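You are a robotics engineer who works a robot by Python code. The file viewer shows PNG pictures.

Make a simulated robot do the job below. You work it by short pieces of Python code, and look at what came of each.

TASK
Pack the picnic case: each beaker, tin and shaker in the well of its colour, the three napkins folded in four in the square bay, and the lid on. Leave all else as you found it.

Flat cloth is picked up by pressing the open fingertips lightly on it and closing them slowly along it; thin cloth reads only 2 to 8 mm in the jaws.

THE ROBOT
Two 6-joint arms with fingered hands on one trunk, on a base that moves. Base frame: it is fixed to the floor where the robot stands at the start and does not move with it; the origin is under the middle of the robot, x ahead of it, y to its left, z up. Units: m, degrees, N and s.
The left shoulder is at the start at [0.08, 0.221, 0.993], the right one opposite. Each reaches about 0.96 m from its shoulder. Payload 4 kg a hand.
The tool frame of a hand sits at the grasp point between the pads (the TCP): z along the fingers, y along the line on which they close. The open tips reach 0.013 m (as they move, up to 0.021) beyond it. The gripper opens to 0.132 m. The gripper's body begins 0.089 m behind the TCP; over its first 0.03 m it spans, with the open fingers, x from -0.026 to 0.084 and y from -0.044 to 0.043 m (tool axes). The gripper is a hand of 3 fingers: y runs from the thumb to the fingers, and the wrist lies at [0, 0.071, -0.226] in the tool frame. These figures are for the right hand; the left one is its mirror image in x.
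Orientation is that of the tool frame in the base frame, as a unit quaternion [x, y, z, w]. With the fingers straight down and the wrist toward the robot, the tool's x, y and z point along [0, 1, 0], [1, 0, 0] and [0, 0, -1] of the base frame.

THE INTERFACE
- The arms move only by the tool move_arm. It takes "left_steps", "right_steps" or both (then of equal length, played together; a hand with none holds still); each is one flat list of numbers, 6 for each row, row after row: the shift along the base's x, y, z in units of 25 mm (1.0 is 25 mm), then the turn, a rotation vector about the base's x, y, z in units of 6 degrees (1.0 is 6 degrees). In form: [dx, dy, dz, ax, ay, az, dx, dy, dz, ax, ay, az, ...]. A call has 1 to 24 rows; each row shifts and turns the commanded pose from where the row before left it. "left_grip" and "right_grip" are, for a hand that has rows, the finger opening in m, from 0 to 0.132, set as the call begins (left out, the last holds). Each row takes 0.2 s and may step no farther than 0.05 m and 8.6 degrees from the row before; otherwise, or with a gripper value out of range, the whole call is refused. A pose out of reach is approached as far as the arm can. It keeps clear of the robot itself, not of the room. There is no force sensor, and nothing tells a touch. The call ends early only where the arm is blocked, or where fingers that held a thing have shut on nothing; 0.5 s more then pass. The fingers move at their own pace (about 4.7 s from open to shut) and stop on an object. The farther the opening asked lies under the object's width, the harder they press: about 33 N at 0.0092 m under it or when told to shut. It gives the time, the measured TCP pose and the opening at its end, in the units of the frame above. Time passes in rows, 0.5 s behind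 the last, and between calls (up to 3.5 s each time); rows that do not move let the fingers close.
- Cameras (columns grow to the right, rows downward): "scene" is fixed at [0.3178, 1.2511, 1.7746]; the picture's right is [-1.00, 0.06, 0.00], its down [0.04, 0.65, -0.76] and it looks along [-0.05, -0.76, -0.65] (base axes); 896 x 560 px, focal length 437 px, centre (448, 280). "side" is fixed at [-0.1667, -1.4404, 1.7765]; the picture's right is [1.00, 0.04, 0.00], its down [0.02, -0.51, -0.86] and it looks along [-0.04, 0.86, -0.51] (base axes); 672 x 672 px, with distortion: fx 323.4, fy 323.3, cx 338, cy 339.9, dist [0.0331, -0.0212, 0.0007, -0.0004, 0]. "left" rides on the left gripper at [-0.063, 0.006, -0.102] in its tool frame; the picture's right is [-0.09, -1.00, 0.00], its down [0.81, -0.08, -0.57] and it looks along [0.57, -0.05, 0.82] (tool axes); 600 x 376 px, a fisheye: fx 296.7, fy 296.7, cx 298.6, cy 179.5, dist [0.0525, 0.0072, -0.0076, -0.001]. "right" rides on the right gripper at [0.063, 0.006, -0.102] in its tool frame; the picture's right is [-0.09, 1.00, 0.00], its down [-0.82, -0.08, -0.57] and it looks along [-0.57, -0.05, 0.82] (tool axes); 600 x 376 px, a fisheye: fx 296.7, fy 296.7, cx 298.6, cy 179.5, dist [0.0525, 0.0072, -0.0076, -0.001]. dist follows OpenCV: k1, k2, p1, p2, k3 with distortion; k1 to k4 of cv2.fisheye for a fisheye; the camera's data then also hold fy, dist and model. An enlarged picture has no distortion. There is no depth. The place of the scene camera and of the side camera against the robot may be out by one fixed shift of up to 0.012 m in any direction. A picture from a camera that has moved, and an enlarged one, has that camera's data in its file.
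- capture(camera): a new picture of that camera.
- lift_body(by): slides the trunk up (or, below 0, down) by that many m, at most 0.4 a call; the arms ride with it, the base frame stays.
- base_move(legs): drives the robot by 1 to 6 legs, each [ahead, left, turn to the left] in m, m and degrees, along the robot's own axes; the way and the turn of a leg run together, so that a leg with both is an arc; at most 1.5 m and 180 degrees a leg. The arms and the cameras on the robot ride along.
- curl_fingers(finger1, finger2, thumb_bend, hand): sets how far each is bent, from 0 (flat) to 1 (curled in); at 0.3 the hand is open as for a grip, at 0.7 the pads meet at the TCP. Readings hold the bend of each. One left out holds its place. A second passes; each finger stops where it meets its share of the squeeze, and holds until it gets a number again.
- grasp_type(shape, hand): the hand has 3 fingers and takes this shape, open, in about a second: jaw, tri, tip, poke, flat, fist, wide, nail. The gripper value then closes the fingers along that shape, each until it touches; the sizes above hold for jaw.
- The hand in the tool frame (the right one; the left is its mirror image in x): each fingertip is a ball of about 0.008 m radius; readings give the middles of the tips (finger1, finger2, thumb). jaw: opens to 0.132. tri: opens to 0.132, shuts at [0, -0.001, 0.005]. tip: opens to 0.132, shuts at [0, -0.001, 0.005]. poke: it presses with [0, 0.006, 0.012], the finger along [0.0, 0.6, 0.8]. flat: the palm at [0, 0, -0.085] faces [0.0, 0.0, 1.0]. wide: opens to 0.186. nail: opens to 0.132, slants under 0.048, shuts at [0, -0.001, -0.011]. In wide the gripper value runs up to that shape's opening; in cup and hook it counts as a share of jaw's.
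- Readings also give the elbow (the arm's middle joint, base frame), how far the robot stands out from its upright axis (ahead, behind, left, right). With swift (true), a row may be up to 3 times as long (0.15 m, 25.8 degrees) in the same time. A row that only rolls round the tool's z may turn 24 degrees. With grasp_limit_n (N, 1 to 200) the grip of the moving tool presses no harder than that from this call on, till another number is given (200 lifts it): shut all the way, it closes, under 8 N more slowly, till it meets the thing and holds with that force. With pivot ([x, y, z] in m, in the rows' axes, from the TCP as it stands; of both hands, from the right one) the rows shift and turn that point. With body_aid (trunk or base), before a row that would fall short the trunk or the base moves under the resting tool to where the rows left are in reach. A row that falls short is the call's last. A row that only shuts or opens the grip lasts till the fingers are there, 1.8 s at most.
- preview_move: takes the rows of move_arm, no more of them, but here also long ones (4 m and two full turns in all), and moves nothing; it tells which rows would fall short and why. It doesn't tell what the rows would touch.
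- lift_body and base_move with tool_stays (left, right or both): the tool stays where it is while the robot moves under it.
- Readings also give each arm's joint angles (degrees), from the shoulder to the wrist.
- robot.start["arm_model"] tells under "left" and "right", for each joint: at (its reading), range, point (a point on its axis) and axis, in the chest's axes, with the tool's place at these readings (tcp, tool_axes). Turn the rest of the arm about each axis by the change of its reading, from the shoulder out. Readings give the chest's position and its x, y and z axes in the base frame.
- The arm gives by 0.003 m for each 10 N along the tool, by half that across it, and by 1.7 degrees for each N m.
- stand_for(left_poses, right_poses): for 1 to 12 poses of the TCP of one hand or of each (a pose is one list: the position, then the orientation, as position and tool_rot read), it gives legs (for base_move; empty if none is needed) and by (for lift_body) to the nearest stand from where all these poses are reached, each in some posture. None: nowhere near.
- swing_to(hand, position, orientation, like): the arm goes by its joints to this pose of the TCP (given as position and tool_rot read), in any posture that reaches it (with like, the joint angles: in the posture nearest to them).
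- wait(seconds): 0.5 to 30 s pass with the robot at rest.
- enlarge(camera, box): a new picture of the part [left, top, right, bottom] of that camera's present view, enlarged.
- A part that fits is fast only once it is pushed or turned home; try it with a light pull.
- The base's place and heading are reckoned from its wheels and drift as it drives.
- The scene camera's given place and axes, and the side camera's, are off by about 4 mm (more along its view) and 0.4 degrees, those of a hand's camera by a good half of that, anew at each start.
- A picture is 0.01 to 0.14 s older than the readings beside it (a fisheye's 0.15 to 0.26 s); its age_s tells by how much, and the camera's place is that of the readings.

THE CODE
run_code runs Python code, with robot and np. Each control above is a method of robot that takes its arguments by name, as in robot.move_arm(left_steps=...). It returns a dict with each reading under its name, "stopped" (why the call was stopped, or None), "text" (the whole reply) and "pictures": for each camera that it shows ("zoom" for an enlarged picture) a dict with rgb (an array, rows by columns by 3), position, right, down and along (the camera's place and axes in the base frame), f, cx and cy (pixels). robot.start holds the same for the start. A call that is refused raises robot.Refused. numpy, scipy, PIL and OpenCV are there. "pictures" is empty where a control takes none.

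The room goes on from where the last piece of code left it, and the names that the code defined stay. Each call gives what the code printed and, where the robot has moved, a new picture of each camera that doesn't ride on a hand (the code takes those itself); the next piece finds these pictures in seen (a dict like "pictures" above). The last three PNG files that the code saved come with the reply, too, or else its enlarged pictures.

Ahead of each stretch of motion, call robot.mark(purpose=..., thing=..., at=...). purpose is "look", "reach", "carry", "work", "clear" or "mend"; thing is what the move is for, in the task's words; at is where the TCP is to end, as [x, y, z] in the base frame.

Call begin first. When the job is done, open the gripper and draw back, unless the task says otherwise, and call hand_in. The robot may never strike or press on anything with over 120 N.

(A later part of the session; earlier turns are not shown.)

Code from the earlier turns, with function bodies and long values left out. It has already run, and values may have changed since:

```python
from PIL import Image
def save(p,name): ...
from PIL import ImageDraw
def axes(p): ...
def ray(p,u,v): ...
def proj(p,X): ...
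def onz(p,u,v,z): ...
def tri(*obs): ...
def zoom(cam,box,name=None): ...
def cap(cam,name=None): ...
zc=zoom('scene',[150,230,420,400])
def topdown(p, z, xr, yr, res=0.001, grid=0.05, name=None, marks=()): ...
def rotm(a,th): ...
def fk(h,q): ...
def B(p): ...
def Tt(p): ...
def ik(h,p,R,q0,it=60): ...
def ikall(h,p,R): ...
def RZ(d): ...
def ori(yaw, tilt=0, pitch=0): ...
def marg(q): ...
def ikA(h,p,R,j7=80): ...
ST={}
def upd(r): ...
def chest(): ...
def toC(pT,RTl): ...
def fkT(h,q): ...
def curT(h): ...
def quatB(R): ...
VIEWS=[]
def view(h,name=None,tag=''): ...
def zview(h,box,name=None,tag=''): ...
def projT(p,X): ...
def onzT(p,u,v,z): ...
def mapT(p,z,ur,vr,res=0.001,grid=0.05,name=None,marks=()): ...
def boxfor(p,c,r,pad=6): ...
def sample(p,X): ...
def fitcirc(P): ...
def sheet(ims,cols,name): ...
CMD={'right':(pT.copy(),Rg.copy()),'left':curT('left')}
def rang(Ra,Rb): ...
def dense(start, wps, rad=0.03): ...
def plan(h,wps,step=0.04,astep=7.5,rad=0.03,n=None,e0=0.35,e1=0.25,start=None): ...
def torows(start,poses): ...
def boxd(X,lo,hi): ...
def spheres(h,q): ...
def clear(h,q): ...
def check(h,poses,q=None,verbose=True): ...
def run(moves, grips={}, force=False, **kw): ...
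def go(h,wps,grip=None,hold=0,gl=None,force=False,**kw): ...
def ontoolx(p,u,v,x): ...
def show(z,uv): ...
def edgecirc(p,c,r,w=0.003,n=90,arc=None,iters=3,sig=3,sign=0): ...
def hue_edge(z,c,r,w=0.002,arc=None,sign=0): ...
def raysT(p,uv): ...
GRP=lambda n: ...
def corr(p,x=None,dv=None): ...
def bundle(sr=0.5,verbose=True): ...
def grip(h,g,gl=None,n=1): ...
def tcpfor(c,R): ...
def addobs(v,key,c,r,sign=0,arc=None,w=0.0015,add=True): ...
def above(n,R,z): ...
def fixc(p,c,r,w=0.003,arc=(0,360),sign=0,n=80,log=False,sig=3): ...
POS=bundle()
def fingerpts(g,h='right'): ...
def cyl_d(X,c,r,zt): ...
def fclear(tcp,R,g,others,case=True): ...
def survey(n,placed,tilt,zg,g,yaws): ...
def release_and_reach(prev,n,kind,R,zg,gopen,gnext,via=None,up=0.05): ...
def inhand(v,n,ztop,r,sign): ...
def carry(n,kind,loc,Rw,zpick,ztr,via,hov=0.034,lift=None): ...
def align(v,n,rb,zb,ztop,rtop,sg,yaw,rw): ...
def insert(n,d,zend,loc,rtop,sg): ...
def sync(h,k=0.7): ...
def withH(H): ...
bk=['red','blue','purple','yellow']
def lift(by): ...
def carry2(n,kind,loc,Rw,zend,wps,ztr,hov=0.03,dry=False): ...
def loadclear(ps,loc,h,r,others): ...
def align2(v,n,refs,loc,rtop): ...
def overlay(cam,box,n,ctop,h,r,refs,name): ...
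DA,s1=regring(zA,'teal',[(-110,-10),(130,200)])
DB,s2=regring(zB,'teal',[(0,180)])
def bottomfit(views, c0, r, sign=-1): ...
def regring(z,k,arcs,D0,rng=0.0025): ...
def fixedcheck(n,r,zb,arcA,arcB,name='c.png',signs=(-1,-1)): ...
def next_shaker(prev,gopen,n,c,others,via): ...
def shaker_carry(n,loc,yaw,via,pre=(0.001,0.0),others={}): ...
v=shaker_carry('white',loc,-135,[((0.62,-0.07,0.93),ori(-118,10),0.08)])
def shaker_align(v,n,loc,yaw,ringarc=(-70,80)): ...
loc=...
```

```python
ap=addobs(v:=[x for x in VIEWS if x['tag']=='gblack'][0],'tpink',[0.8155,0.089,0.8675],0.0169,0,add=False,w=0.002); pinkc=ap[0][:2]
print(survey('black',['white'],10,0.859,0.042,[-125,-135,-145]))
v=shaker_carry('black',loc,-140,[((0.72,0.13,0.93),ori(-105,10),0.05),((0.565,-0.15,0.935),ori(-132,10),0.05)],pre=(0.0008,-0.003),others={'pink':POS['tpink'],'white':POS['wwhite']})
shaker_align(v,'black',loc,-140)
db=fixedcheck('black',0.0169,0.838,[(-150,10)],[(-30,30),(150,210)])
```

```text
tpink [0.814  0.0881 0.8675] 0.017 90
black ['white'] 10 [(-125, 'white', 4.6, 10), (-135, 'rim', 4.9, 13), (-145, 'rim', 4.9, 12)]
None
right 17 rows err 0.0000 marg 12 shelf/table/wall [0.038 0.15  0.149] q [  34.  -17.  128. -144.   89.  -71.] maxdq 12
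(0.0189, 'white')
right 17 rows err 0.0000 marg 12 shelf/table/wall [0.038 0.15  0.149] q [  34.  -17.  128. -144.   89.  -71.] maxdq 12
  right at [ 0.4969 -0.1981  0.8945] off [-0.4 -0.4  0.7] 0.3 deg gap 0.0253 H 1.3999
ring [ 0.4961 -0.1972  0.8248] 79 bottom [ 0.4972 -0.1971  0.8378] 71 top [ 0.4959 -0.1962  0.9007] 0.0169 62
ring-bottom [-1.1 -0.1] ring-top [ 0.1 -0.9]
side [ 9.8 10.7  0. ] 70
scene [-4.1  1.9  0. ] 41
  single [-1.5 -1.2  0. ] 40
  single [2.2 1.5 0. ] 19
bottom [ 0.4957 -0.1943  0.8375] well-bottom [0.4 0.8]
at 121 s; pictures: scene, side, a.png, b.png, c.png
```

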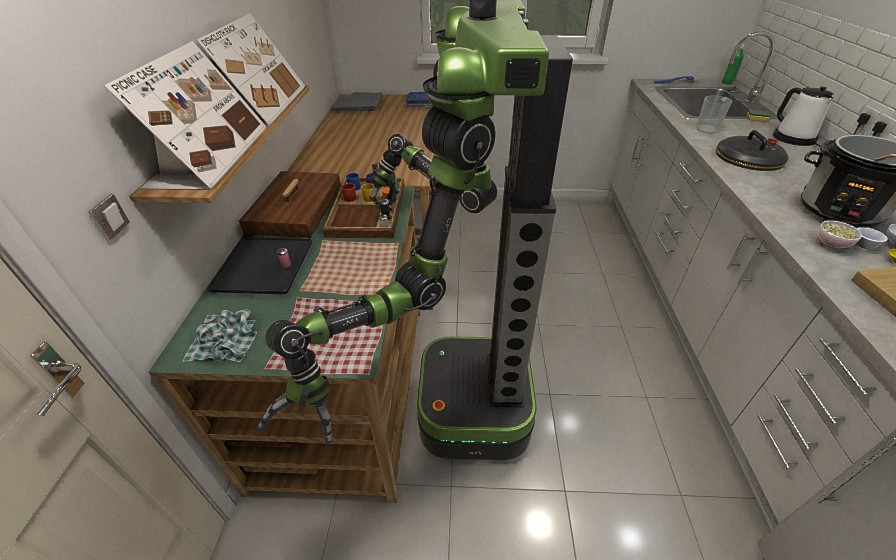

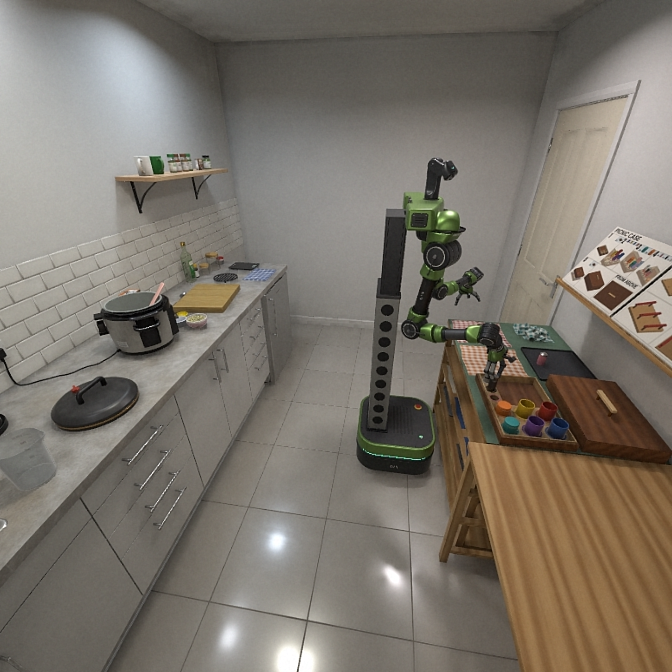

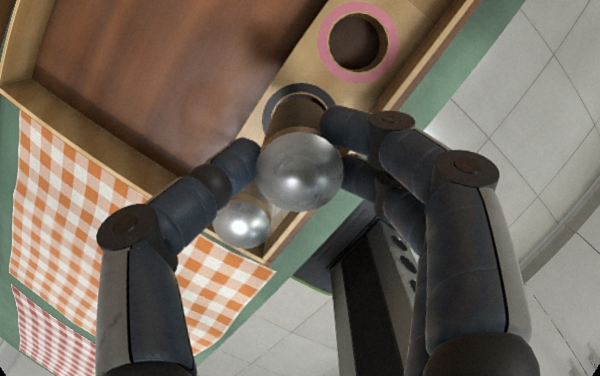

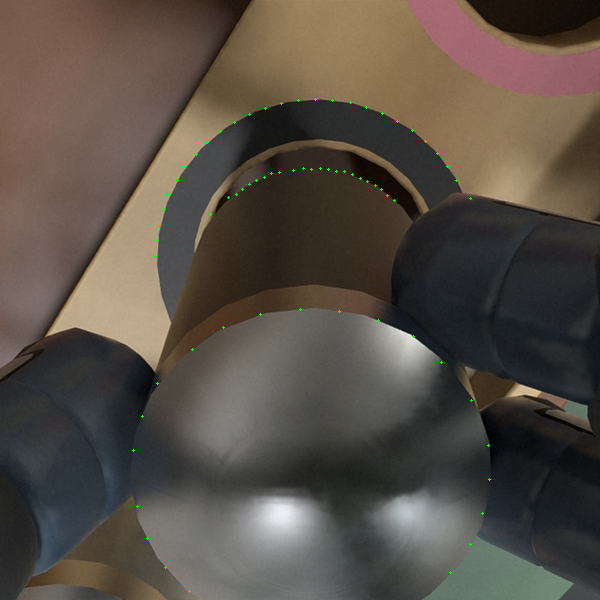

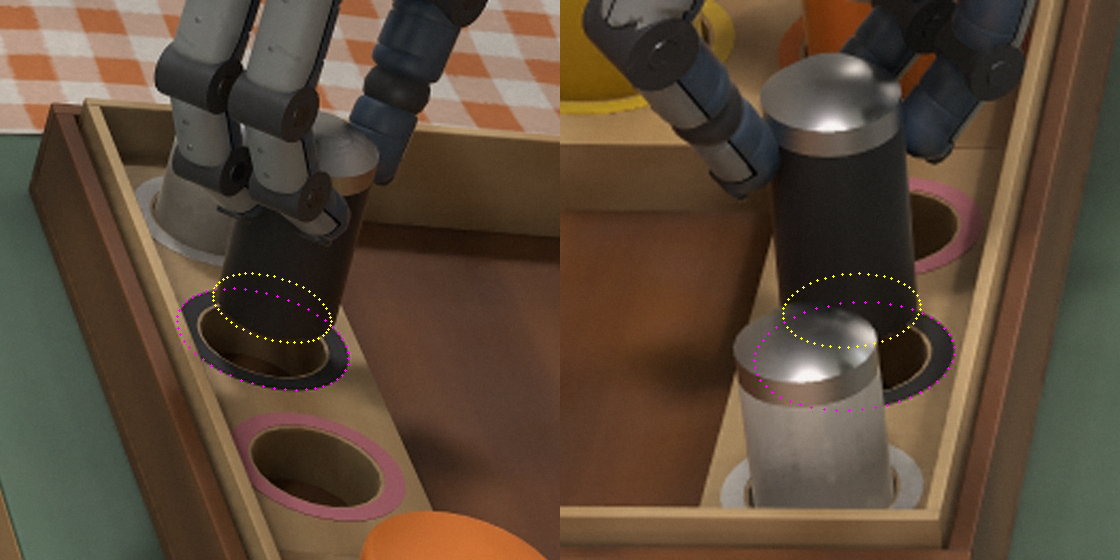

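```python
ap=addobs(v,'wpink',POS['wpink']+[0.001,-0.003,0],0.0247,0,add=False,w=0.002); dp=ap[0][:2]-POS['wpink'][:2]; print(dp)
vin=insert('black',(-0.0007,-0.0003),0.8635,loc,0.0169,0)
loc=next_shaker('black shaker',0.042,'pink',(0.8135,0.0887),{'pink':POS['tpink'],'white':POS['wwhite']},[((0.64,-0.04,0.925),ori(-115,10),0.08)])
assert 0.022<ST['right_finger_gap']<0.03 and np.abs(loc[:2]).max()<0.005
survey('pink',bk+['black','orange'],10,0.859,0.042,[-125,-135,-145])
v=shaker_carry('pink',loc,-140,[((0.575,-0.2,0.935),ori(-132,10),0.06)],pre=(dp[0],dp[1]-0.0005),others={k:POS['w'+k] for k in ['white','black','yellow','orange']})
shaker_align(v,'pink',loc,-140)
```

```text
wpink [ 0.497  -0.2568  0.8248] 0.0242 89
[ 0.0005 -0.0027]
right 5 rows err 0.0001 marg 19 shelf/table/wall [0.337 0.134 0.487] q [  34.  -18.  124. -144.   84.  -74.] maxdq 1
  right at [ 0.4968 -0.1981  0.8642] off [0.2 0.  0.7] 0.3 deg gap 0.0253 H 1.3999
tblack [ 0.4959 -0.1963  0.8704] 0.0169 83
dz 0.0007 r 0.0169 shift [-0.4  0.4  0. ]
  right gap 0.0418 [[0.012, 0.0278, 0.005], [-0.0124, 0.0287, 0.0049], [0.0006, -0.0299, 0.0042]] off [0.1 0.  0.2]
(np.float64(6.4), 'pink')
right 16 rows err 0.0000 marg 17 shelf/table/wall [0.048 0.132 0.152] q [  -9.   31.   64. -144.   73.  -78.] maxdq 9
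  right at [0.8127 0.0893 0.8614] off [ 0.1  0.5 -0.5] 0.3 deg gap 0.0495 H 1.3999
  right gap 0.0266 [[0.0122, 0.0213, 0.0052], [-0.0116, 0.0232, 0.0051], [0.0, -0.0215, 0.0038]] off [-0.2  0.4 -0.5]
tpink [0.814  0.0875 0.8675] 0.0169 85
in hand [ 0.0029  0.0014 -0.0057] offset [ 0.7 -1.6]
pink ['red', 'blue', 'purple', 'yellow', 'black', 'orange'] 10 [(-125, 'black', 4.4, 4), (-135, 'rim', 4.9, 11), (-145, 'rim', 4.9, 17)]
right 16 rows err 0.0000 marg 17 shelf/table/wall [0.042 0.15  0.153] q [  44.  -12.  123. -141.   95.  -77.] maxdq 9
(0.0188, 'black')
right 16 rows err 0.0000 marg 17 shelf/table/wall [0.042 0.15  0.153] q [  44.  -12.  123. -141.   95.  -77.] maxdq 9
  right at [ 0.496  -0.2556  0.8939] off [-0.9 -0.6  0.1] 0.4 deg gap 0.0268 H 1.3999
ring [ 0.497  -0.2563  0.8248] 80 bottom [ 0.4961 -0.2573  0.8378] 80 top [ 0.4953 -0.2576  0.9   ] 0.017 67
ring-bottom [1. 1.] ring-top [1.7 1.3]
at 133 s; pictures: scene, side, a.png, b.png
```

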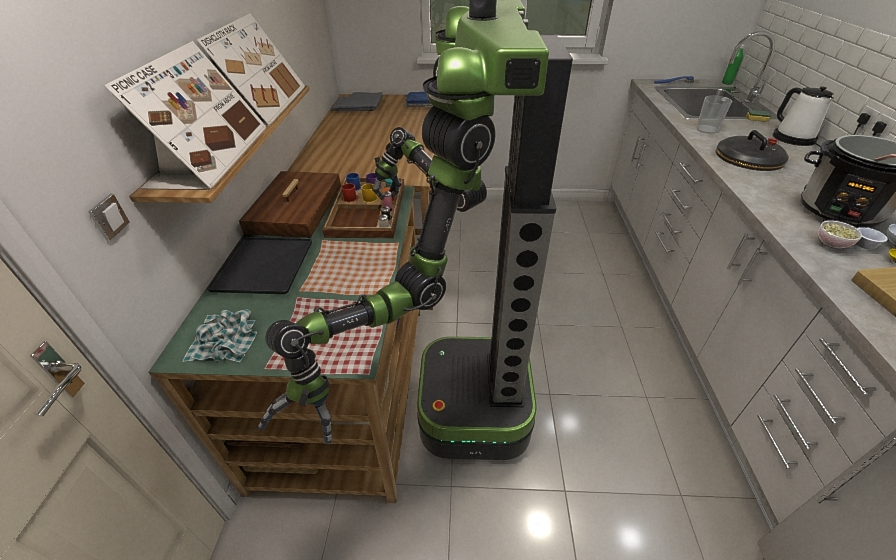

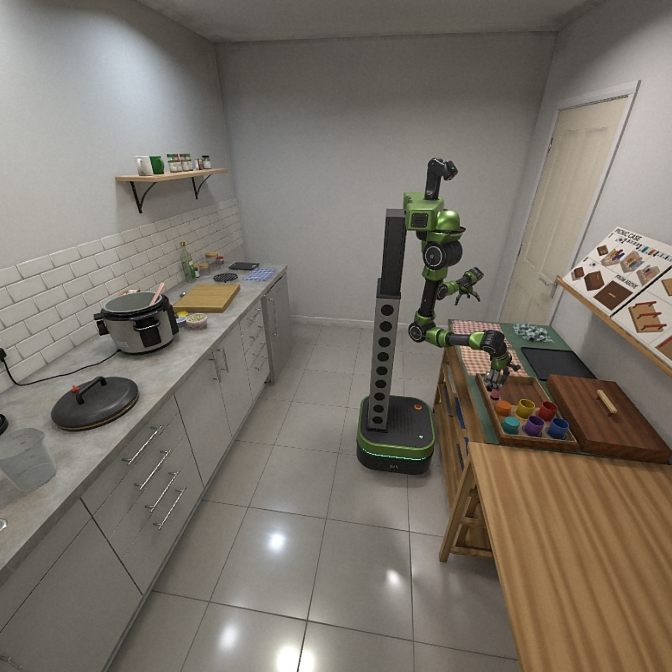

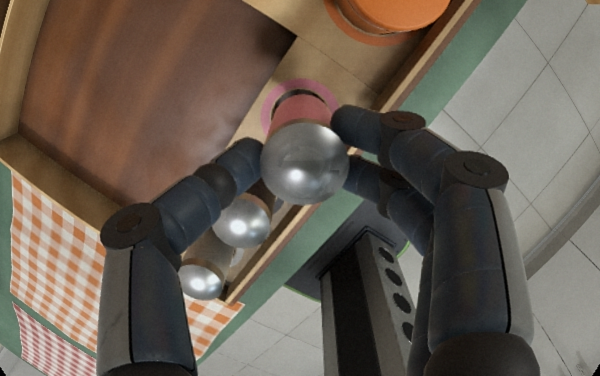

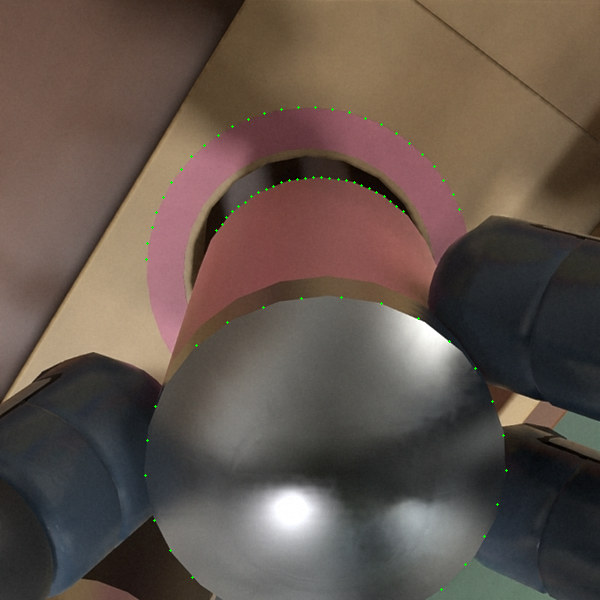

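```python
vin=insert('pink',(0.0012,0.001),0.8636,loc,0.0169,0)
p,Rp=CMD['right']
robot.mark(purpose='clear',thing='pink shaker',at=B(p+[0,0,0.06]).tolist())
grip('right',0.042)
V={x['tag']:x for x in VIEWS[::-1] if x.get('model')=='fisheye'}
print(list(V))
P=lambda t,u,v:(corr(V[t]),u,v)
X,e=tri(P('mid',320,263),P('wwhite',44,12)); print('orange far right',Tt(X),e)
X,e=tri(P('gblack',278,252),P('gwhite',101,278)); print('orange far left',Tt(X),e)
X,e=tri(P('wwhite',308,225),P('wblack',276,270),P('wpink',244,304)); print('orange near right',Tt(X),e)
for t,u,v_ in [('mid',320,263),('wwhite',44,12),('gblack',278,252),('wwhite',308,225),('wblack',276,270),('gblack',243,263),('gblack',25,286)]:
    print(t,onzT(corr(V[t]),u,v_,0.798))
for n,uv in [('o',(571,35)),('o',(823,42)),('o',(784,213)),('o',(496,201)),('r',(489,222)),('r',(780,234)),('r',(727,475)),('r',(381,457))]:
    print(n,onzT(zc,*uv,0.798)-[-0.004,0.002,0])
zs=zoom('scene',[170,225,420,385]); mapT(zs,0.798,(0.38,1.05),(-0.12,0.6),res=0.0007,name='a.png');
```

```text
right 5 rows err 0.0001 marg 21 shelf/table/wall [0.336 0.134 0.485] q [  43.  -13.  119. -142.   90.  -80.] maxdq 1
  right at [ 0.4975 -0.2542  0.8637] off [-0.6 -0.3  0.1] 0.4 deg gap 0.0268 H 1.3999
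tpink [ 0.4969 -0.2564  0.8698] 0.0169 87
dz 0.0001 r 0.0169 shift [-0.7  0.2  0. ]
  right gap 0.0416 [[0.0121, 0.0291, 0.0053], [-0.0121, 0.029, 0.0045], [0.0003, -0.0298, 0.0033]] off [-0.5 -0.5  0.4]
['inpink', 'wpink', 'gpink', 'inblack', 'wblack', 'gblack', 'inwhite', 'wwhite', 'gwhite', 'inorange', 'worange', 'gorange', 'inteal', 'wteal', 'gteal', 'inyellow', 'wyellow', 'gyellow', 'inpurple', 'wpurple', 'gpurple', 'inblue', 'wblue', 'gblue', 'inred', 'wred', 'gred', 'hred', 'mid', 'case0']
orange far right [ 0.7254 -0.0686  0.7893] [0.0012, 0.0012]
orange far left [0.726  0.2211 0.7967] [0.001, 0.001]
orange near right [ 0.4329 -0.0646  0.7998] [0.0011, 0.0024, 0.0014]
mid [ 0.7265 -0.0676  0.798 ]
wwhite [ 0.7177 -0.0736  0.798 ]
gblack [0.7282 0.2204 0.798 ]
wwhite [ 0.4315 -0.0624  0.798 ]
wblack [ 0.4326 -0.0662  0.798 ]
gblack [0.7241 0.2502 0.798 ]
gblack [0.7308 0.545  0.798 ]
o [ 0.7233 -0.0659  0.798 ]
o [ 0.4299 -0.064   0.798 ]
o [0.4324 0.2265 0.798 ]
o [0.7252 0.2204 0.798 ]
r [0.7229 0.2513 0.798 ]
r [0.4319 0.2569 0.798 ]
r [0.433  0.5473 0.798 ]
r [0.7267 0.5406 0.798 ]
at 136 s; pictures: scene, side, a.png
```

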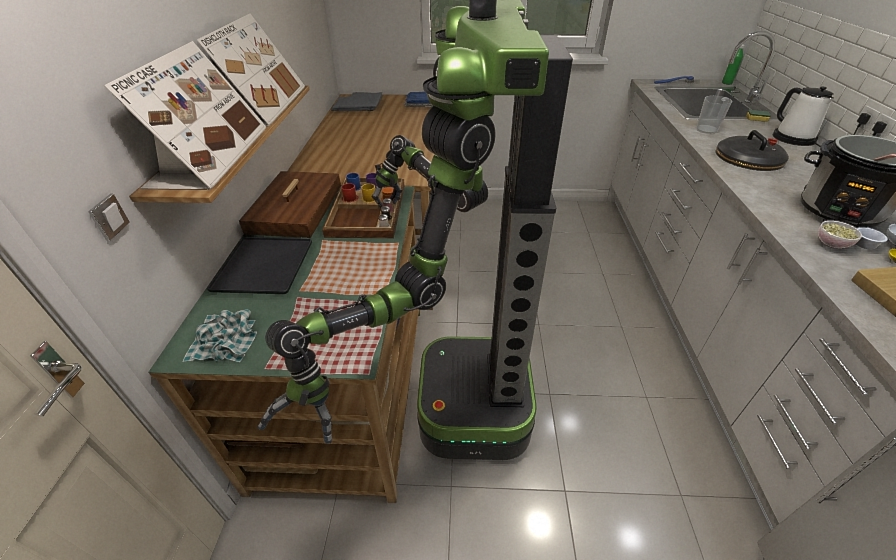

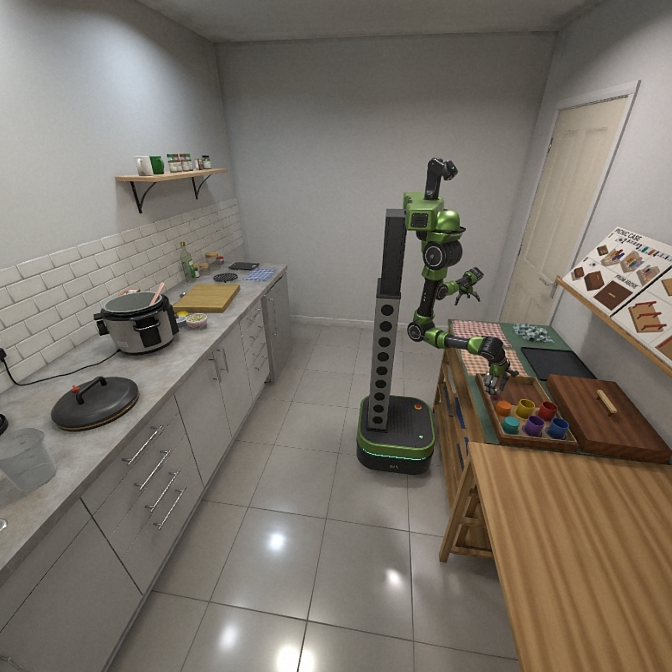

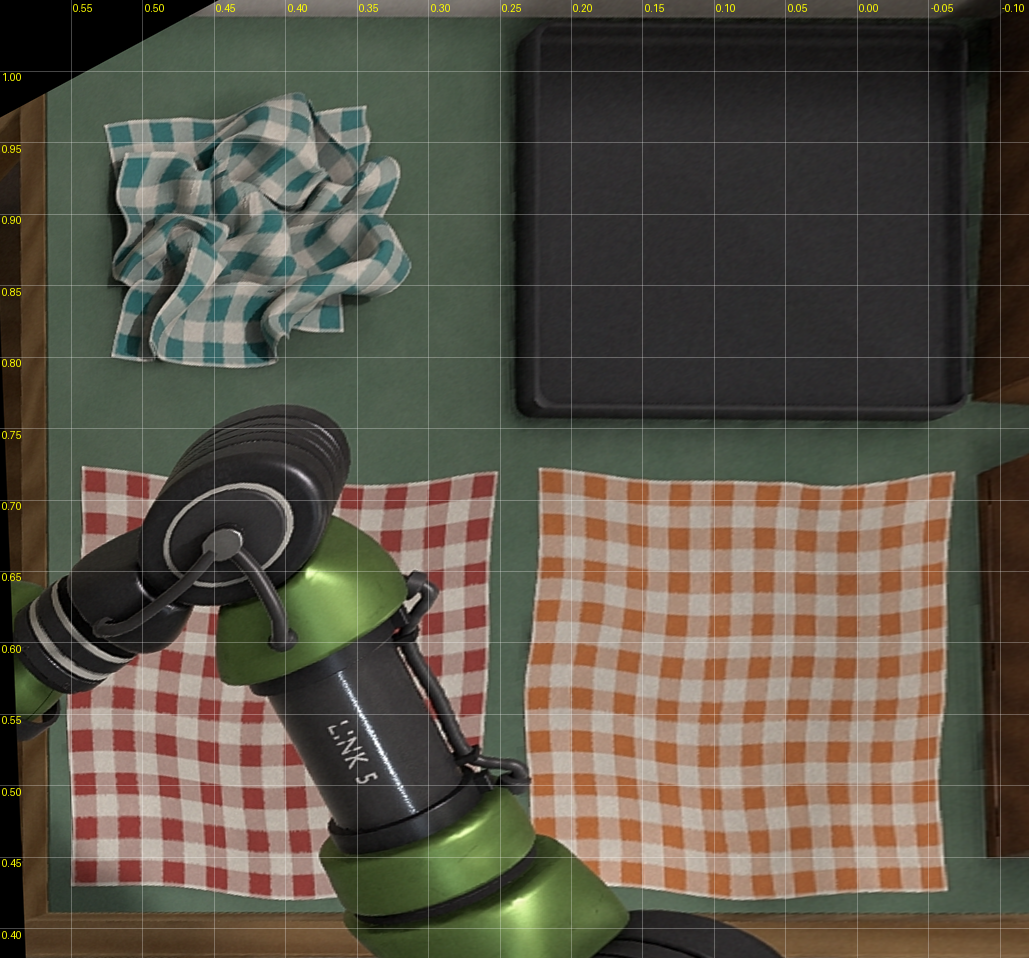

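```python
def ikS(h,st,p,R,q0): return ik(h,np.array(p)-np.array(st),R,q0,40)
def seqm(h,st,seq,q0):
    q=np.array(q0,float); out=[]
    for p,R in seq:
        q2,e=ikS(h,st,p,R,q)
        out.append(int(marg(q2)) if e<1e-3 else -1)
        if e<1e-3: q=q2
    return out
def F1(vr,vl,yr,yl,u0=0.575,vr2=None,vl2=None):
    vr2=vr if vr2 is None else vr2; vl2=vl if vl2 is None else vl2
    sr=-1 if abs(yr)<90 else 1; sl=-1 if abs(yl)<90 else 1
    Rr=[((u0,vr,0.81),ori(yr)),((u0,vr,0.85),ori(yr,0,sr*6)),((0.68,vr2,0.95),ori(yr,0,sr*28)),((0.62,vr2,0.91),ori(yr,0,sr*30)),((0.55,vr2,0.825),ori(yr,0,sr*30))]
    Ll=[((u0,vl,0.81),ori(yl)),((u0,vl,0.85),ori(yl,0,sl*6)),((0.68,vl2,0.95),ori(yl,0,sl*28)),((0.62,vl2,0.91),ori(yl,0,sl*30)),((0.55,vl2,0.825),ori(yl,0,sl*30))]
    return Rr,Ll
F2r=[((0.55,0.08,0.81),ori(-90,8)),((0.55,0.08,0.96),ori(-90,8)),((0.56,-0.27,0.99),ori(-90,15)),((0.56,-0.14,0.84),ori(-90,15))]
F2l=[((0.67,0.08,0.81),ori(90,8)),((0.67,0.08,0.96),ori(90,8)),((0.68,-0.27,0.99),ori(90,0)),((0.68,-0.14,0.84),ori(90,0))]
print(ori(90,8))
qB=[-25,20,0,70,-160,100,-150]; qBn=[0,10,0,100,-140,90,-80]; qLn=[0,10,0,100,-35,-90,-100]
for bu in (0.125,0.06):
  for bv in (0.0,-0.07,-0.13):
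    for H in (1.42,1.46,1.50):
        st=(bu,bv,H); Rr,Ll=F1(-0.04,0.205,-8,170)
        print(st,'R0',seqm('right',st,Rr,qB),'L170',seqm('left',st,Ll,[0,10,0,90,0,-60,-160]),'F2r',seqm('right',st,F2r,qBn),'F2l',seqm('left',st,F2l,qLn))
```

```text
[[-0.9903  0.     -0.1392]
 [ 0.      1.      0.    ]
 [ 0.1392  0.     -0.9903]]
(0.125, 0.0, 1.42) R0 [-1, -1, -1, -1, -1] L170 [-1, -1, -1, -1, -1] F2r [14, 11, -1, 23] F2l [-1, -1, -1, -1]
(0.125, 0.0, 1.46) R0 [-1, -1, -1, -1, -1] L170 [-1, -1, -1, -1, -1] F2r [15, 11, 1, 24] F2l [-1, -1, -1, -1]
(0.125, 0.0, 1.5) R0 [3, -1, -1, -1, -1] L170 [-1, -1, -1, -1, -1] F2r [18, 12, 6, 25] F2l [-1, -1, -1, -1]
(0.125, -0.07, 1.42) R0 [-1, -1, -1, -1, -1] L170 [-1, -1, -1, -1, -1] F2r [10, 7, 4, 20] F2l [-1, -1, -1, -1]
(0.125, -0.07, 1.46) R0 [1, -1, -1, -1, -1] L170 [-1, -1, -1, -1, -1] F2r [12, 7, 9, 21] F2l [-1, -1, -1, -1]
(0.125, -0.07, 1.5) R0 [7, 4, -1, -1, -1] L170 [-1, -1, -1, -1, -1] F2r [15, 8, 15, 22] F2l [-1, -1, -1, -1]
(0.125, -0.13, 1.42) R0 [0, -1, -1, -1, -1] L170 [-1, -1, -1, -1, -1] F2r [8, 4, 10, 15] F2l [-1, -1, -1, -1]
(0.125, -0.13, 1.46) R0 [7, 2, -1, -1, -1] L170 [-1, -1, -1, -1, -1] F2r [10, 5, 16, 17] F2l [-1, -1, -1, -1]
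(0.125, -0.13, 1.5) R0 [9, 7, -1, -1, -1] L170 [-1, -1, -1, -1, -1] F2r [14, 5, 22, 19] F2l [-1, -1, -1, -1]
(0.06, 0.0, 1.42) R0 [-1, -1, -1, -1, -1] L170 [-1, -1, -1, -1, -1] F2r [16, 13, 0, 23] F2l [-1, -1, -1, -1]
(0.06, 0.0, 1.46) R0 [1, -1, -1, -1, -1] L170 [-1, -1, -1, -1, -1] F2r [18, 14, 4, 24] F2l [-1, -1, -1, -1]
(0.06, 0.0, 1.5) R0 [1, 0, -1, -1, -1] L170 [-1, -1, -1, -1, -1] F2r [21, 14, 9, 25] F2l [-1, -1, -1, -1]
(0.06, -0.07, 1.42) R0 [-1, -1, -1, -1, -1] L170 [-1, -1, -1, -1, -1] F2r [14, 10, 6, 20] F2l [-1, -1, -1, -1]
(0.06, -0.07, 1.46) R0 [5, 1, -1, -1, -1] L170 [-1, -1, -1, -1, -1] F2r [16, 10, 11, 21] F2l [-1, -1, -1, -1]
(0.06, -0.07, 1.5) R0 [-1, 3, -1, -1, -1] L170 [-1, -1, -1, -1, -1] F2r [20, 11, 16, 23] F2l [-1, -1, -1, -1]
(0.06, -0.13, 1.42) R0 [7, 0, -1, -1, -1] L170 [-1, -1, -1, -1, -1] F2r [12, 7, 11, 17] F2l [-1, -1, -1, -1]
(0.06, -0.13, 1.46) R0 [-1, 6, -1, -1, -1] L170 [-1, -1, -1, -1, -1] F2r [15, 8, 16, 19] F2l [-1, -1, -1, -1]
(0.06, -0.13, 1.5) R0 [-1, 5, -1, -1, -1] L170 [-1, -1, -1, -1, -1] F2r [21, 9, 21, 21] F2l [-1, -1, -1, -1]
at 136 s; pictures: none, as the robot has not moved
```

```python
qAn=[0,10,0,100,35,-90,100]; qA0=[0,20,0,60,0,-100,0]; qA8=[0,10,0,90,5,-70,160]
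for bu in (0.125,0.06):
  for bv in (0.08,0.0,-0.07):
    for H in (1.38,1.44,1.50):
        st=(bu,bv,H); Rr,Ll=F1(-0.04,0.205,0,0); Rr2,Ll2=F1(-0.04,0.205,-155,160)
        print(st,'R0',seqm('right',st,Rr,qA0),'L0',seqm('left',st,Ll,qA0),'R-155',seqm('right',st,Rr2,qA8),'L160',seqm('left',st,Ll2,qA8),'F2r',seqm('right',st,F2r,qAn),'F2l',seqm('left',st,F2l,qAn))
```

```text
(0.125, 0.08, 1.38) R0 [-1, -1, -1, -1, 0] L0 [-1, -1, -1, -1, 0] R-155 [5, 6, 15, 20, 29] L160 [-1, 0, 7, 10, 18] F2r [37, 15, -1, 16] F2l [26, 9, 29, 48]
(0.125, 0.08, 1.44) R0 [-1, -1, -1, -1, 10] L0 [-1, -1, -1, -1, 10] R-155 [7, 8, 21, 29, 38] L160 [0, 1, 12, 17, 38] F2r [45, 24, -1, 23] F2l [35, 15, -1, 29]
(0.125, 0.08, 1.5) R0 [-1, -1, -1, 6, 20] L0 [-1, -1, -1, 6, 20] R-155 [9, 11, 29, 43, 42] L160 [2, 3, 19, 29, 41] F2r [54, 33, -1, 31] F2l [38, 22, -1, -1]
(0.125, 0.0, 1.38) R0 [-1, -1, -1, -1, 1] L0 [-1, -1, -1, -1, 0] R-155 [-1, -1, -1, -1, -1] L160 [15, 16, 22, 22, 29] F2r [43, 21, -1, 26] F2l [19, 2, 35, 40]
(0.125, 0.0, 1.44) R0 [-1, -1, -1, -1, 11] L0 [-1, -1, -1, -1, 10] R-155 [-1, -1, 1, -1, -1] L160 [18, 20, 30, 32, 38] F2r [52, 30, -1, 33] F2l [28, 9, 42, 48]
(0.125, 0.0, 1.5) R0 [2, -1, 1, 7, 21] L0 [-1, -1, -1, 5, 20] R-155 [-1, -1, 5, 0, -1] L160 [22, 25, 40, 42, 41] F2r [60, 38, 6, 41] F2l [37, 16, 39, 32]
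(0.125, -0.07, 1.38) R0 [-1, -1, -1, -1, 2] L0 [-1, -1, -1, -1, 0] R-155 [-1, -1, -1, -1, -1] L160 [28, 28, 27, 25, 32] F2r [44, 25, -1, 31] F2l [14, -1, 27, 33]
(0.125, -0.07, 1.44) R0 [-1, -1, -1, 0, 12] L0 [-1, -1, -1, -1, 10] R-155 [-1, -1, -1, -1, -1] L160 [33, 35, 35, 34, 42] F2r [49, 34, 7, 40] F2l [22, 3, 34, 41]
(0.125, -0.07, 1.5) R0 [8, 2, 4, 9, 22] L0 [-1, -1, -1, 6, 20] R-155 [-1, -1, -1, -1, -1] L160 [38, 41, 45, 45, 45] F2r [56, 42, 15, 49] F2l [32, 10, 42, 47]
(0.06, 0.08, 1.38) R0 [-1, -1, -1, -1, 0] L0 [-1, -1, -1, -1, 0] R-155 [7, 8, 16, 21, 34] L160 [2, 2, 9, 12, 21] F2r [36, 15, -1, 17] F2l [31, 12, -1, -1]
(0.06, 0.08, 1.44) R0 [-1, -1, -1, -1, 10] L0 [-1, -1, -1, -1, 10] R-155 [9, 11, 22, 29, 47] L160 [3, 4, 14, 19, 37] F2r [44, 23, -1, 25] F2l [28, 19, -1, -1]
(0.06, 0.08, 1.5) R0 [5, -1, 3, 8, 20] L0 [5, -1, 3, 8, 20] R-155 [12, 14, 31, 43, 51] L160 [5, 6, 21, 30, 50] F2r [52, 32, 3, 32] F2l [-1, 27, -1, -1]
(0.06, 0.0, 1.38) R0 [-1, -1, -1, -1, 1] L0 [-1, -1, -1, -1, 0] R-155 [-1, -1, 3, 2, -1] L160 [15, 16, 22, 30, 35] F2r [42, 21, -1, 25] F2l [24, 6, 33, 43]
(0.06, 0.0, 1.44) R0 [-1, -1, -1, 0, 11] L0 [-1, -1, -1, -1, 10] R-155 [-1, -1, 6, 6, 1] L160 [18, 19, 29, 39, 47] F2r [51, 29, 2, 33] F2l [34, 13, -1, 15]
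(0.06, 0.0, 1.5) R0 [11, 2, 5, 10, 22] L0 [3, -1, 2, 7, 20] R-155 [-1, -1, 12, 13, 32] L160 [22, 24, 38, 51, 50] F2r [60, 38, 9, 41] F2l [-1, 20, -1, -1]
(0.06, -0.07, 1.38) R0 [-1, -1, -1, -1, 3] L0 [-1, -1, -1, -1, 0] R-155 [-1, -1, -1, -1, -1] L160 [26, 27, 31, 33, 38] F2r [47, 27, 1, 32] F2l [19, 1, 32, 37]
(0.06, -0.07, 1.44) R0 [2, -1, -1, 2, 13] L0 [-1, -1, -1, -1, 10] R-155 [-1, -1, -1, -1, -1] L160 [30, 32, 39, 42, 49] F2r [56, 35, 8, 40] F2l [29, 8, 39, 41]
(0.06, -0.07, 1.5) R0 [-1, 7, 9, 12, 24] L0 [3, -1, 2, 7, 20] R-155 [-1, -1, -1, -1, -1] L160 [36, 38, 49, 53, 53] F2r [52, 43, 16, 48] F2l [-1, 15, 33, -1]
at 136 s; pictures: none, as the robot has not moved
```

```python
sync('right'); CMD['left']=curT('left')
def preview(moves):
    N=max(len(v) for v in moves.values()); a={}
    for h,v in moves.items(): a[h+'_steps']=torows(CMD[h],list(v)+[v[-1]]*(N-len(v)))
    r=robot.preview_move(**a); return r
for s,tn,tf in [(0.24,0,0),(0.14,0,0),(0.115,0,0),(0.115,6,6),(0.115,10,10),(0.115,15,15)]:
    pr,Rr=CMD['right']; pl,Rl=CMD['left']
    mv={'right':[(pr+[0,0,0.08],Rr),(np.array([0.55,-0.05,0.9]),ori(-100,tn)),(np.array([0.55,0.08,0.82]),ori(-90,tn))],
        'left':[(pl+[0,0,0.08],Rl),(np.array([0.68,0.3,0.9]),ori(90,tf)),(np.array([0.55+s,0.08,0.82]),ori(90,tf))]}
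    if s>0.2:
        for m in mv['right'][1:]: m[0][0]-=0.095
        mv['left'][2][0][0]-=0.095
    r=preview(mv); print(s,tn,tf,r['text'][:600])
```

```text
0.24 0 0 left hand would fall short: row 1, 2, 3 (row 1: joint 5 at its end (1 is at the shoulder); short by 0.005 m and 0.0 degrees; another posture of the arm reaches the last pose; with body_aid the robot looks for a place from which the rows are in reach)
left fingertips at the last pose, as now bent (base frame): [[0.719, 0.079, 0.816], [0.695, 0.081, 0.816], [0.691, -0.068, 0.817]]
right fingertips at the last pose, as now bent (base frame): [[0.469, 0.002, 0.814], [0.446, 0.004, 0.814], [0.464, 0.062, 0.816]]
0.14 0 0 left hand would fall short: row 1, 2, 3 (row 1: joint 5 at its end (1 is at the shoulder); short by 0.005 m and 0.0 degrees; another posture of the arm reaches the last pose; with body_aid the robot looks for a place from which the rows are in reach)
left fingertips at the last pose, as now bent (base frame): [[0.714, 0.079, 0.816], [0.69, 0.082, 0.816], [0.686, -0.068, 0.817]]
right fingertips at the last pose, as now bent (base frame): [[0.564, -0.008, 0.814], [0.54, -0.005, 0.814], [0.558, 0.052, 0.816]]
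0.115 0 0 left hand would fall short: row 1, 2, 3 (row 1: joint 5 at its end (1 is at the shoulder); short by 0.005 m and 0.0 degrees; another posture of the arm reaches the last pose; with body_aid the robot looks for a place from which the rows are in reach)
left fingertips at the last pose, as now bent (base frame): [[0.689, 0.082, 0.816], [0.665, 0.084, 0.816], [0.661, -0.065, 0.817]]
right fingertips at the last pose, as now bent (base frame): [[0.564, -0.008, 0.814], [0.54, -0.005, 0.814], [0.558, 0.052, 0.816]]
0.115 6 6 left hand would fall short: row 1, 2, 3 (row 1: joint 5 at its end (1 is at the shoulder); short by 0.005 m and 0.0 degrees; another posture of the arm reaches the last pose; with body_aid the robot looks for a place from which the rows are in reach)
left fingertips at the last pose, as now bent (base frame): [[0.688, 0.082, 0.815], [0.664, 0.085, 0.817], [0.661, -0.065, 0.817]]
right fingertips at the last pose, as now bent (base frame): [[0.564, -0.008, 0.816], [0.541, -0.006, 0.813], [0.559, 0.052, 0.816]]
0.115 10 10 left hand would fall short: row 1, 2, 3 (row 1: joint 5 at its end (1 is at the shoulder); short by 0.005 m and 0.0 degrees; another posture of the arm reaches the last pose; with body_aid the robot looks for a place from which the rows are in reach)
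left fingertips at the last pose, as now bent (base frame): [[0.688, 0.082, 0.814], [0.664, 0.085, 0.818], [0.66, -0.065, 0.817]]
right fingertips at the last pose, as now bent (base frame): [[0.565, -0.008, 0.817], [0.541, -0.006, 0.812], [0.559, 0.052, 0.816]]
0.115 15 15 left hand would fall short: row 1, 2, 3 (row 1: joint 5 at its end (1 is at the shoulder); short by 0.005 m and 0.0 degrees; another posture of the arm reaches the last pose; with body_aid the robot looks for a place from which the rows are in reach)
left fingertips at the last pose, as now bent (base frame): [[0.687, 0.082, 0.813], [0.664, 0.085, 0.819], [0.66, -0.065, 0.817]]
right fingertips at the last pose, as now bent (base frame): [[0.565, -0.008, 0.818], [0.542, -0.006, 0.812], [0.559, 0.052, 0.816]]
at 136 s; pictures: scene, side
```

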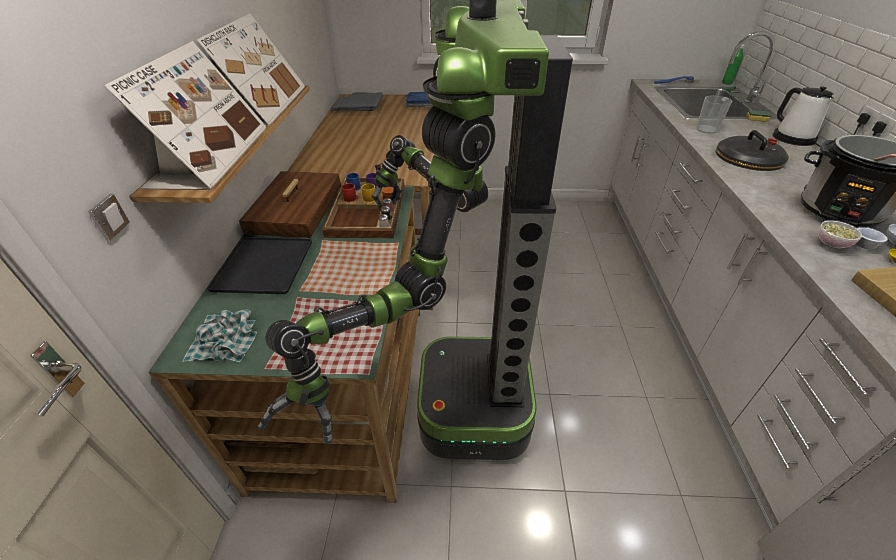

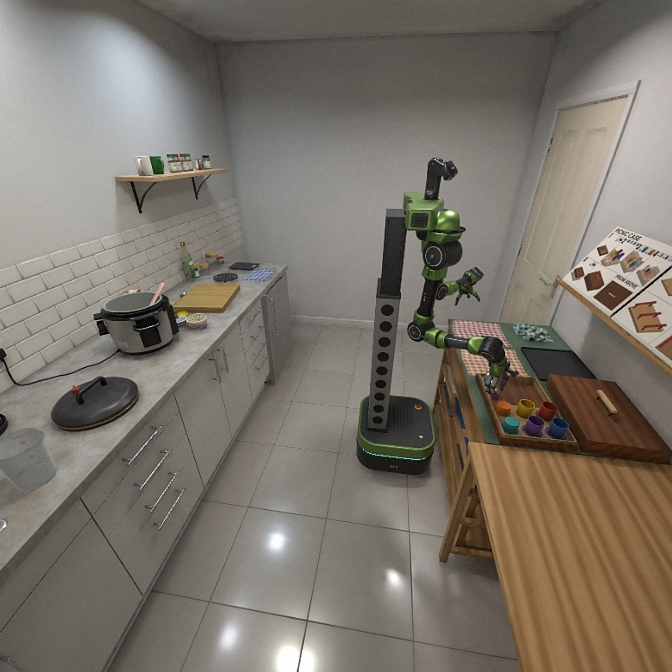

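```python
def jpath(h,qs,n):
    qs=np.array(qs,float); t=np.linspace(0,len(qs)-1,n+1)[1:]
    return [fkT(h,np.array([np.interp(x,np.arange(len(qs)),qs[:,j]) for j in range(7)]))[:2] for x in t]
ql0=np.array(ST['left_joint angles'])
qv,e=ik('left',*toC(np.array([0.68,0.35,0.92]),ori(90,10)),qAn); print(qv.round(),e)
lp=jpath('left',[ql0,qv],8)
for p,R in lp: print(p.round(3))
for s,tn,tf in [(0.14,0,0),(0.115,0,0),(0.115,6,6),(0.115,12,12),(0.06,0,0)]:
    pr,Rr=CMD['right']
    mv={'right':[(pr+[0,0,0.08],Rr),(np.array([0.55,-0.05,0.9]),ori(-100,tn)),(np.array([0.55,0.08,0.82]),ori(-90,tn))],
        'left':lp+[(np.array([0.55+s,0.2,0.85]),ori(90,tf)),(np.array([0.55+s,0.08,0.82]),ori(90,tf))]}
    r=preview(mv); print(s,tn,tf,[l for l in r['text'].split('\n') if 'fingertips' not in l])
```

```text
[   5.   24.    0.   84.   44. -115.  105.] 6.465785810787942e-05
[0.611 0.724 0.864]
[0.652 0.691 0.871]
[0.681 0.65  0.877]
[0.701 0.601 0.88 ]
[0.711 0.545 0.884]
[0.711 0.483 0.89 ]
[0.7   0.416 0.901]
[0.68 0.35 0.92]
0.14 0 0 ['every row is in reach']
0.115 0 0 ['every row is in reach']
0.115 6 6 ['every row is in reach']
0.115 12 12 ['every row is in reach']
0.06 0 0 ['every row is in reach']
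at 136 s; pictures: scene, side
```

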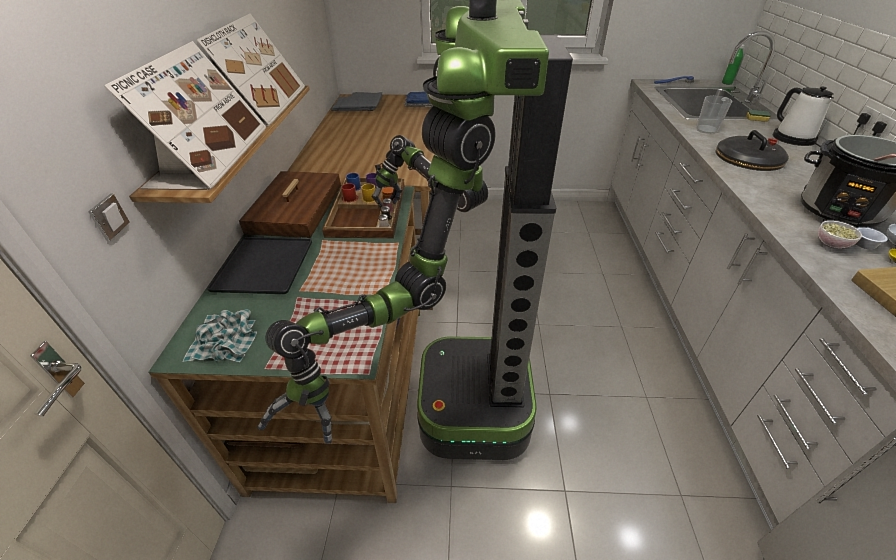

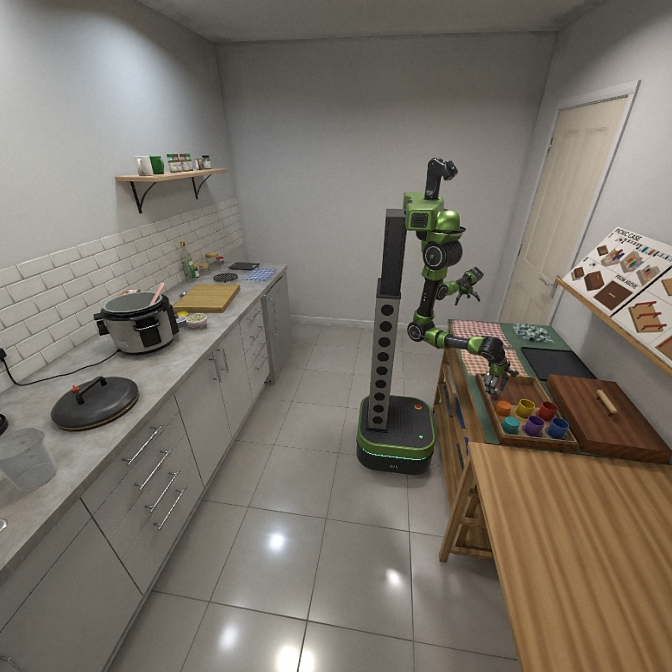

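```python
def handS(h,g=0.05):
    s=1 if h=='right' else -1
    S=list(fingerpts(g,h)[:-3][::2]+[0.003,0,0,0.002])
    for y in (-0.018,0,0.018):
        for z in (-0.11,-0.125): S.append((0,y,z,0.029))
    for x in (0.064,0.074):
        for y in (0.0,0.012):
            for z in (-0.104,-0.114): S.append((s*x,y,z,0.012))
    S+=[(s*0.048,0.006,-0.118,0.011),(s*0.05,0.01,-0.135,0.008)]
    for z in (-0.118,-0.134):
        for y in (0.0,0.014): S.append((-s*0.04,y,z,0.013))
    return np.array(S)
def armS(h,q,g=0.05,pose=None):
    p,R,pts,axs=fkT(h,q); Hs=handS(h,g); S=list(np.c_[p+Hs[:,:3]@R.T,Hs[:,3]])
    a7=R@np.array([0,0.6428,-0.766])
    for d,r in ((0.045,0.042),(0.07,0.038),(0.09,0.038),(0.11,0.036)): S.append(np.r_[pts[4]-a7*d,r])
    for d in (-0.018,0.018): S.append(np.r_[pts[4]+d*axs[4],0.046])
    for t in np.linspace(0,0.85,8): S.append(np.r_[pts[3]+(pts[4]-pts[3])*t,0.046 if t<0.15 or t>0.7 else 0.04])
    for d in (-0.02,0.02): S.append(np.r_[pts[2]+d*axs[2],0.056])
    S.append(np.r_[(pts[2]+pts[3])/2,0.055])
    for t in np.linspace(0.2,0.85,6): S.append(np.r_[pts[1]+(pts[2]-pts[1])*t,0.05])
    return np.array(S)
def armgap(qr,ql,g=0.05):
    A=armS('right',qr,g); Bq=armS('left',ql,g)
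    D=np.linalg.norm(A[:,None,:3]-Bq[None,:,:3],axis=2)-A[:,None,3]-Bq[None,:,3]
    i,j=np.unravel_index(D.argmin(),D.shape); return D.min(),i,j
def drawS(z,S,D,name):
    I=Image.fromarray(z['rgb']); d=ImageDraw.Draw(I)
    for x in S:
        X=x[:3]+D; u,v=projT(z,X)[0]; r=x[3]*z['f']/((B(X)-z['position'])@z['along']); d.ellipse([u-r,v-r,u+r,v+r],outline=(0,255,0))
    I.save(name)
S=armS('right',np.array(ST['right_joint angles']),0.042)
drawS(zoom('scene',[350,125,440,215]),S,DB,'a.png'); drawS(zoom('side',[450,325,530,405]),S,DA,'b.png')
drawS(zoom('scene',[230,305,380,455]),armS('left',ql0,0.13),DB,'c.png')
```

```text
at 136 s; pictures: a.png, b.png, c.png
```

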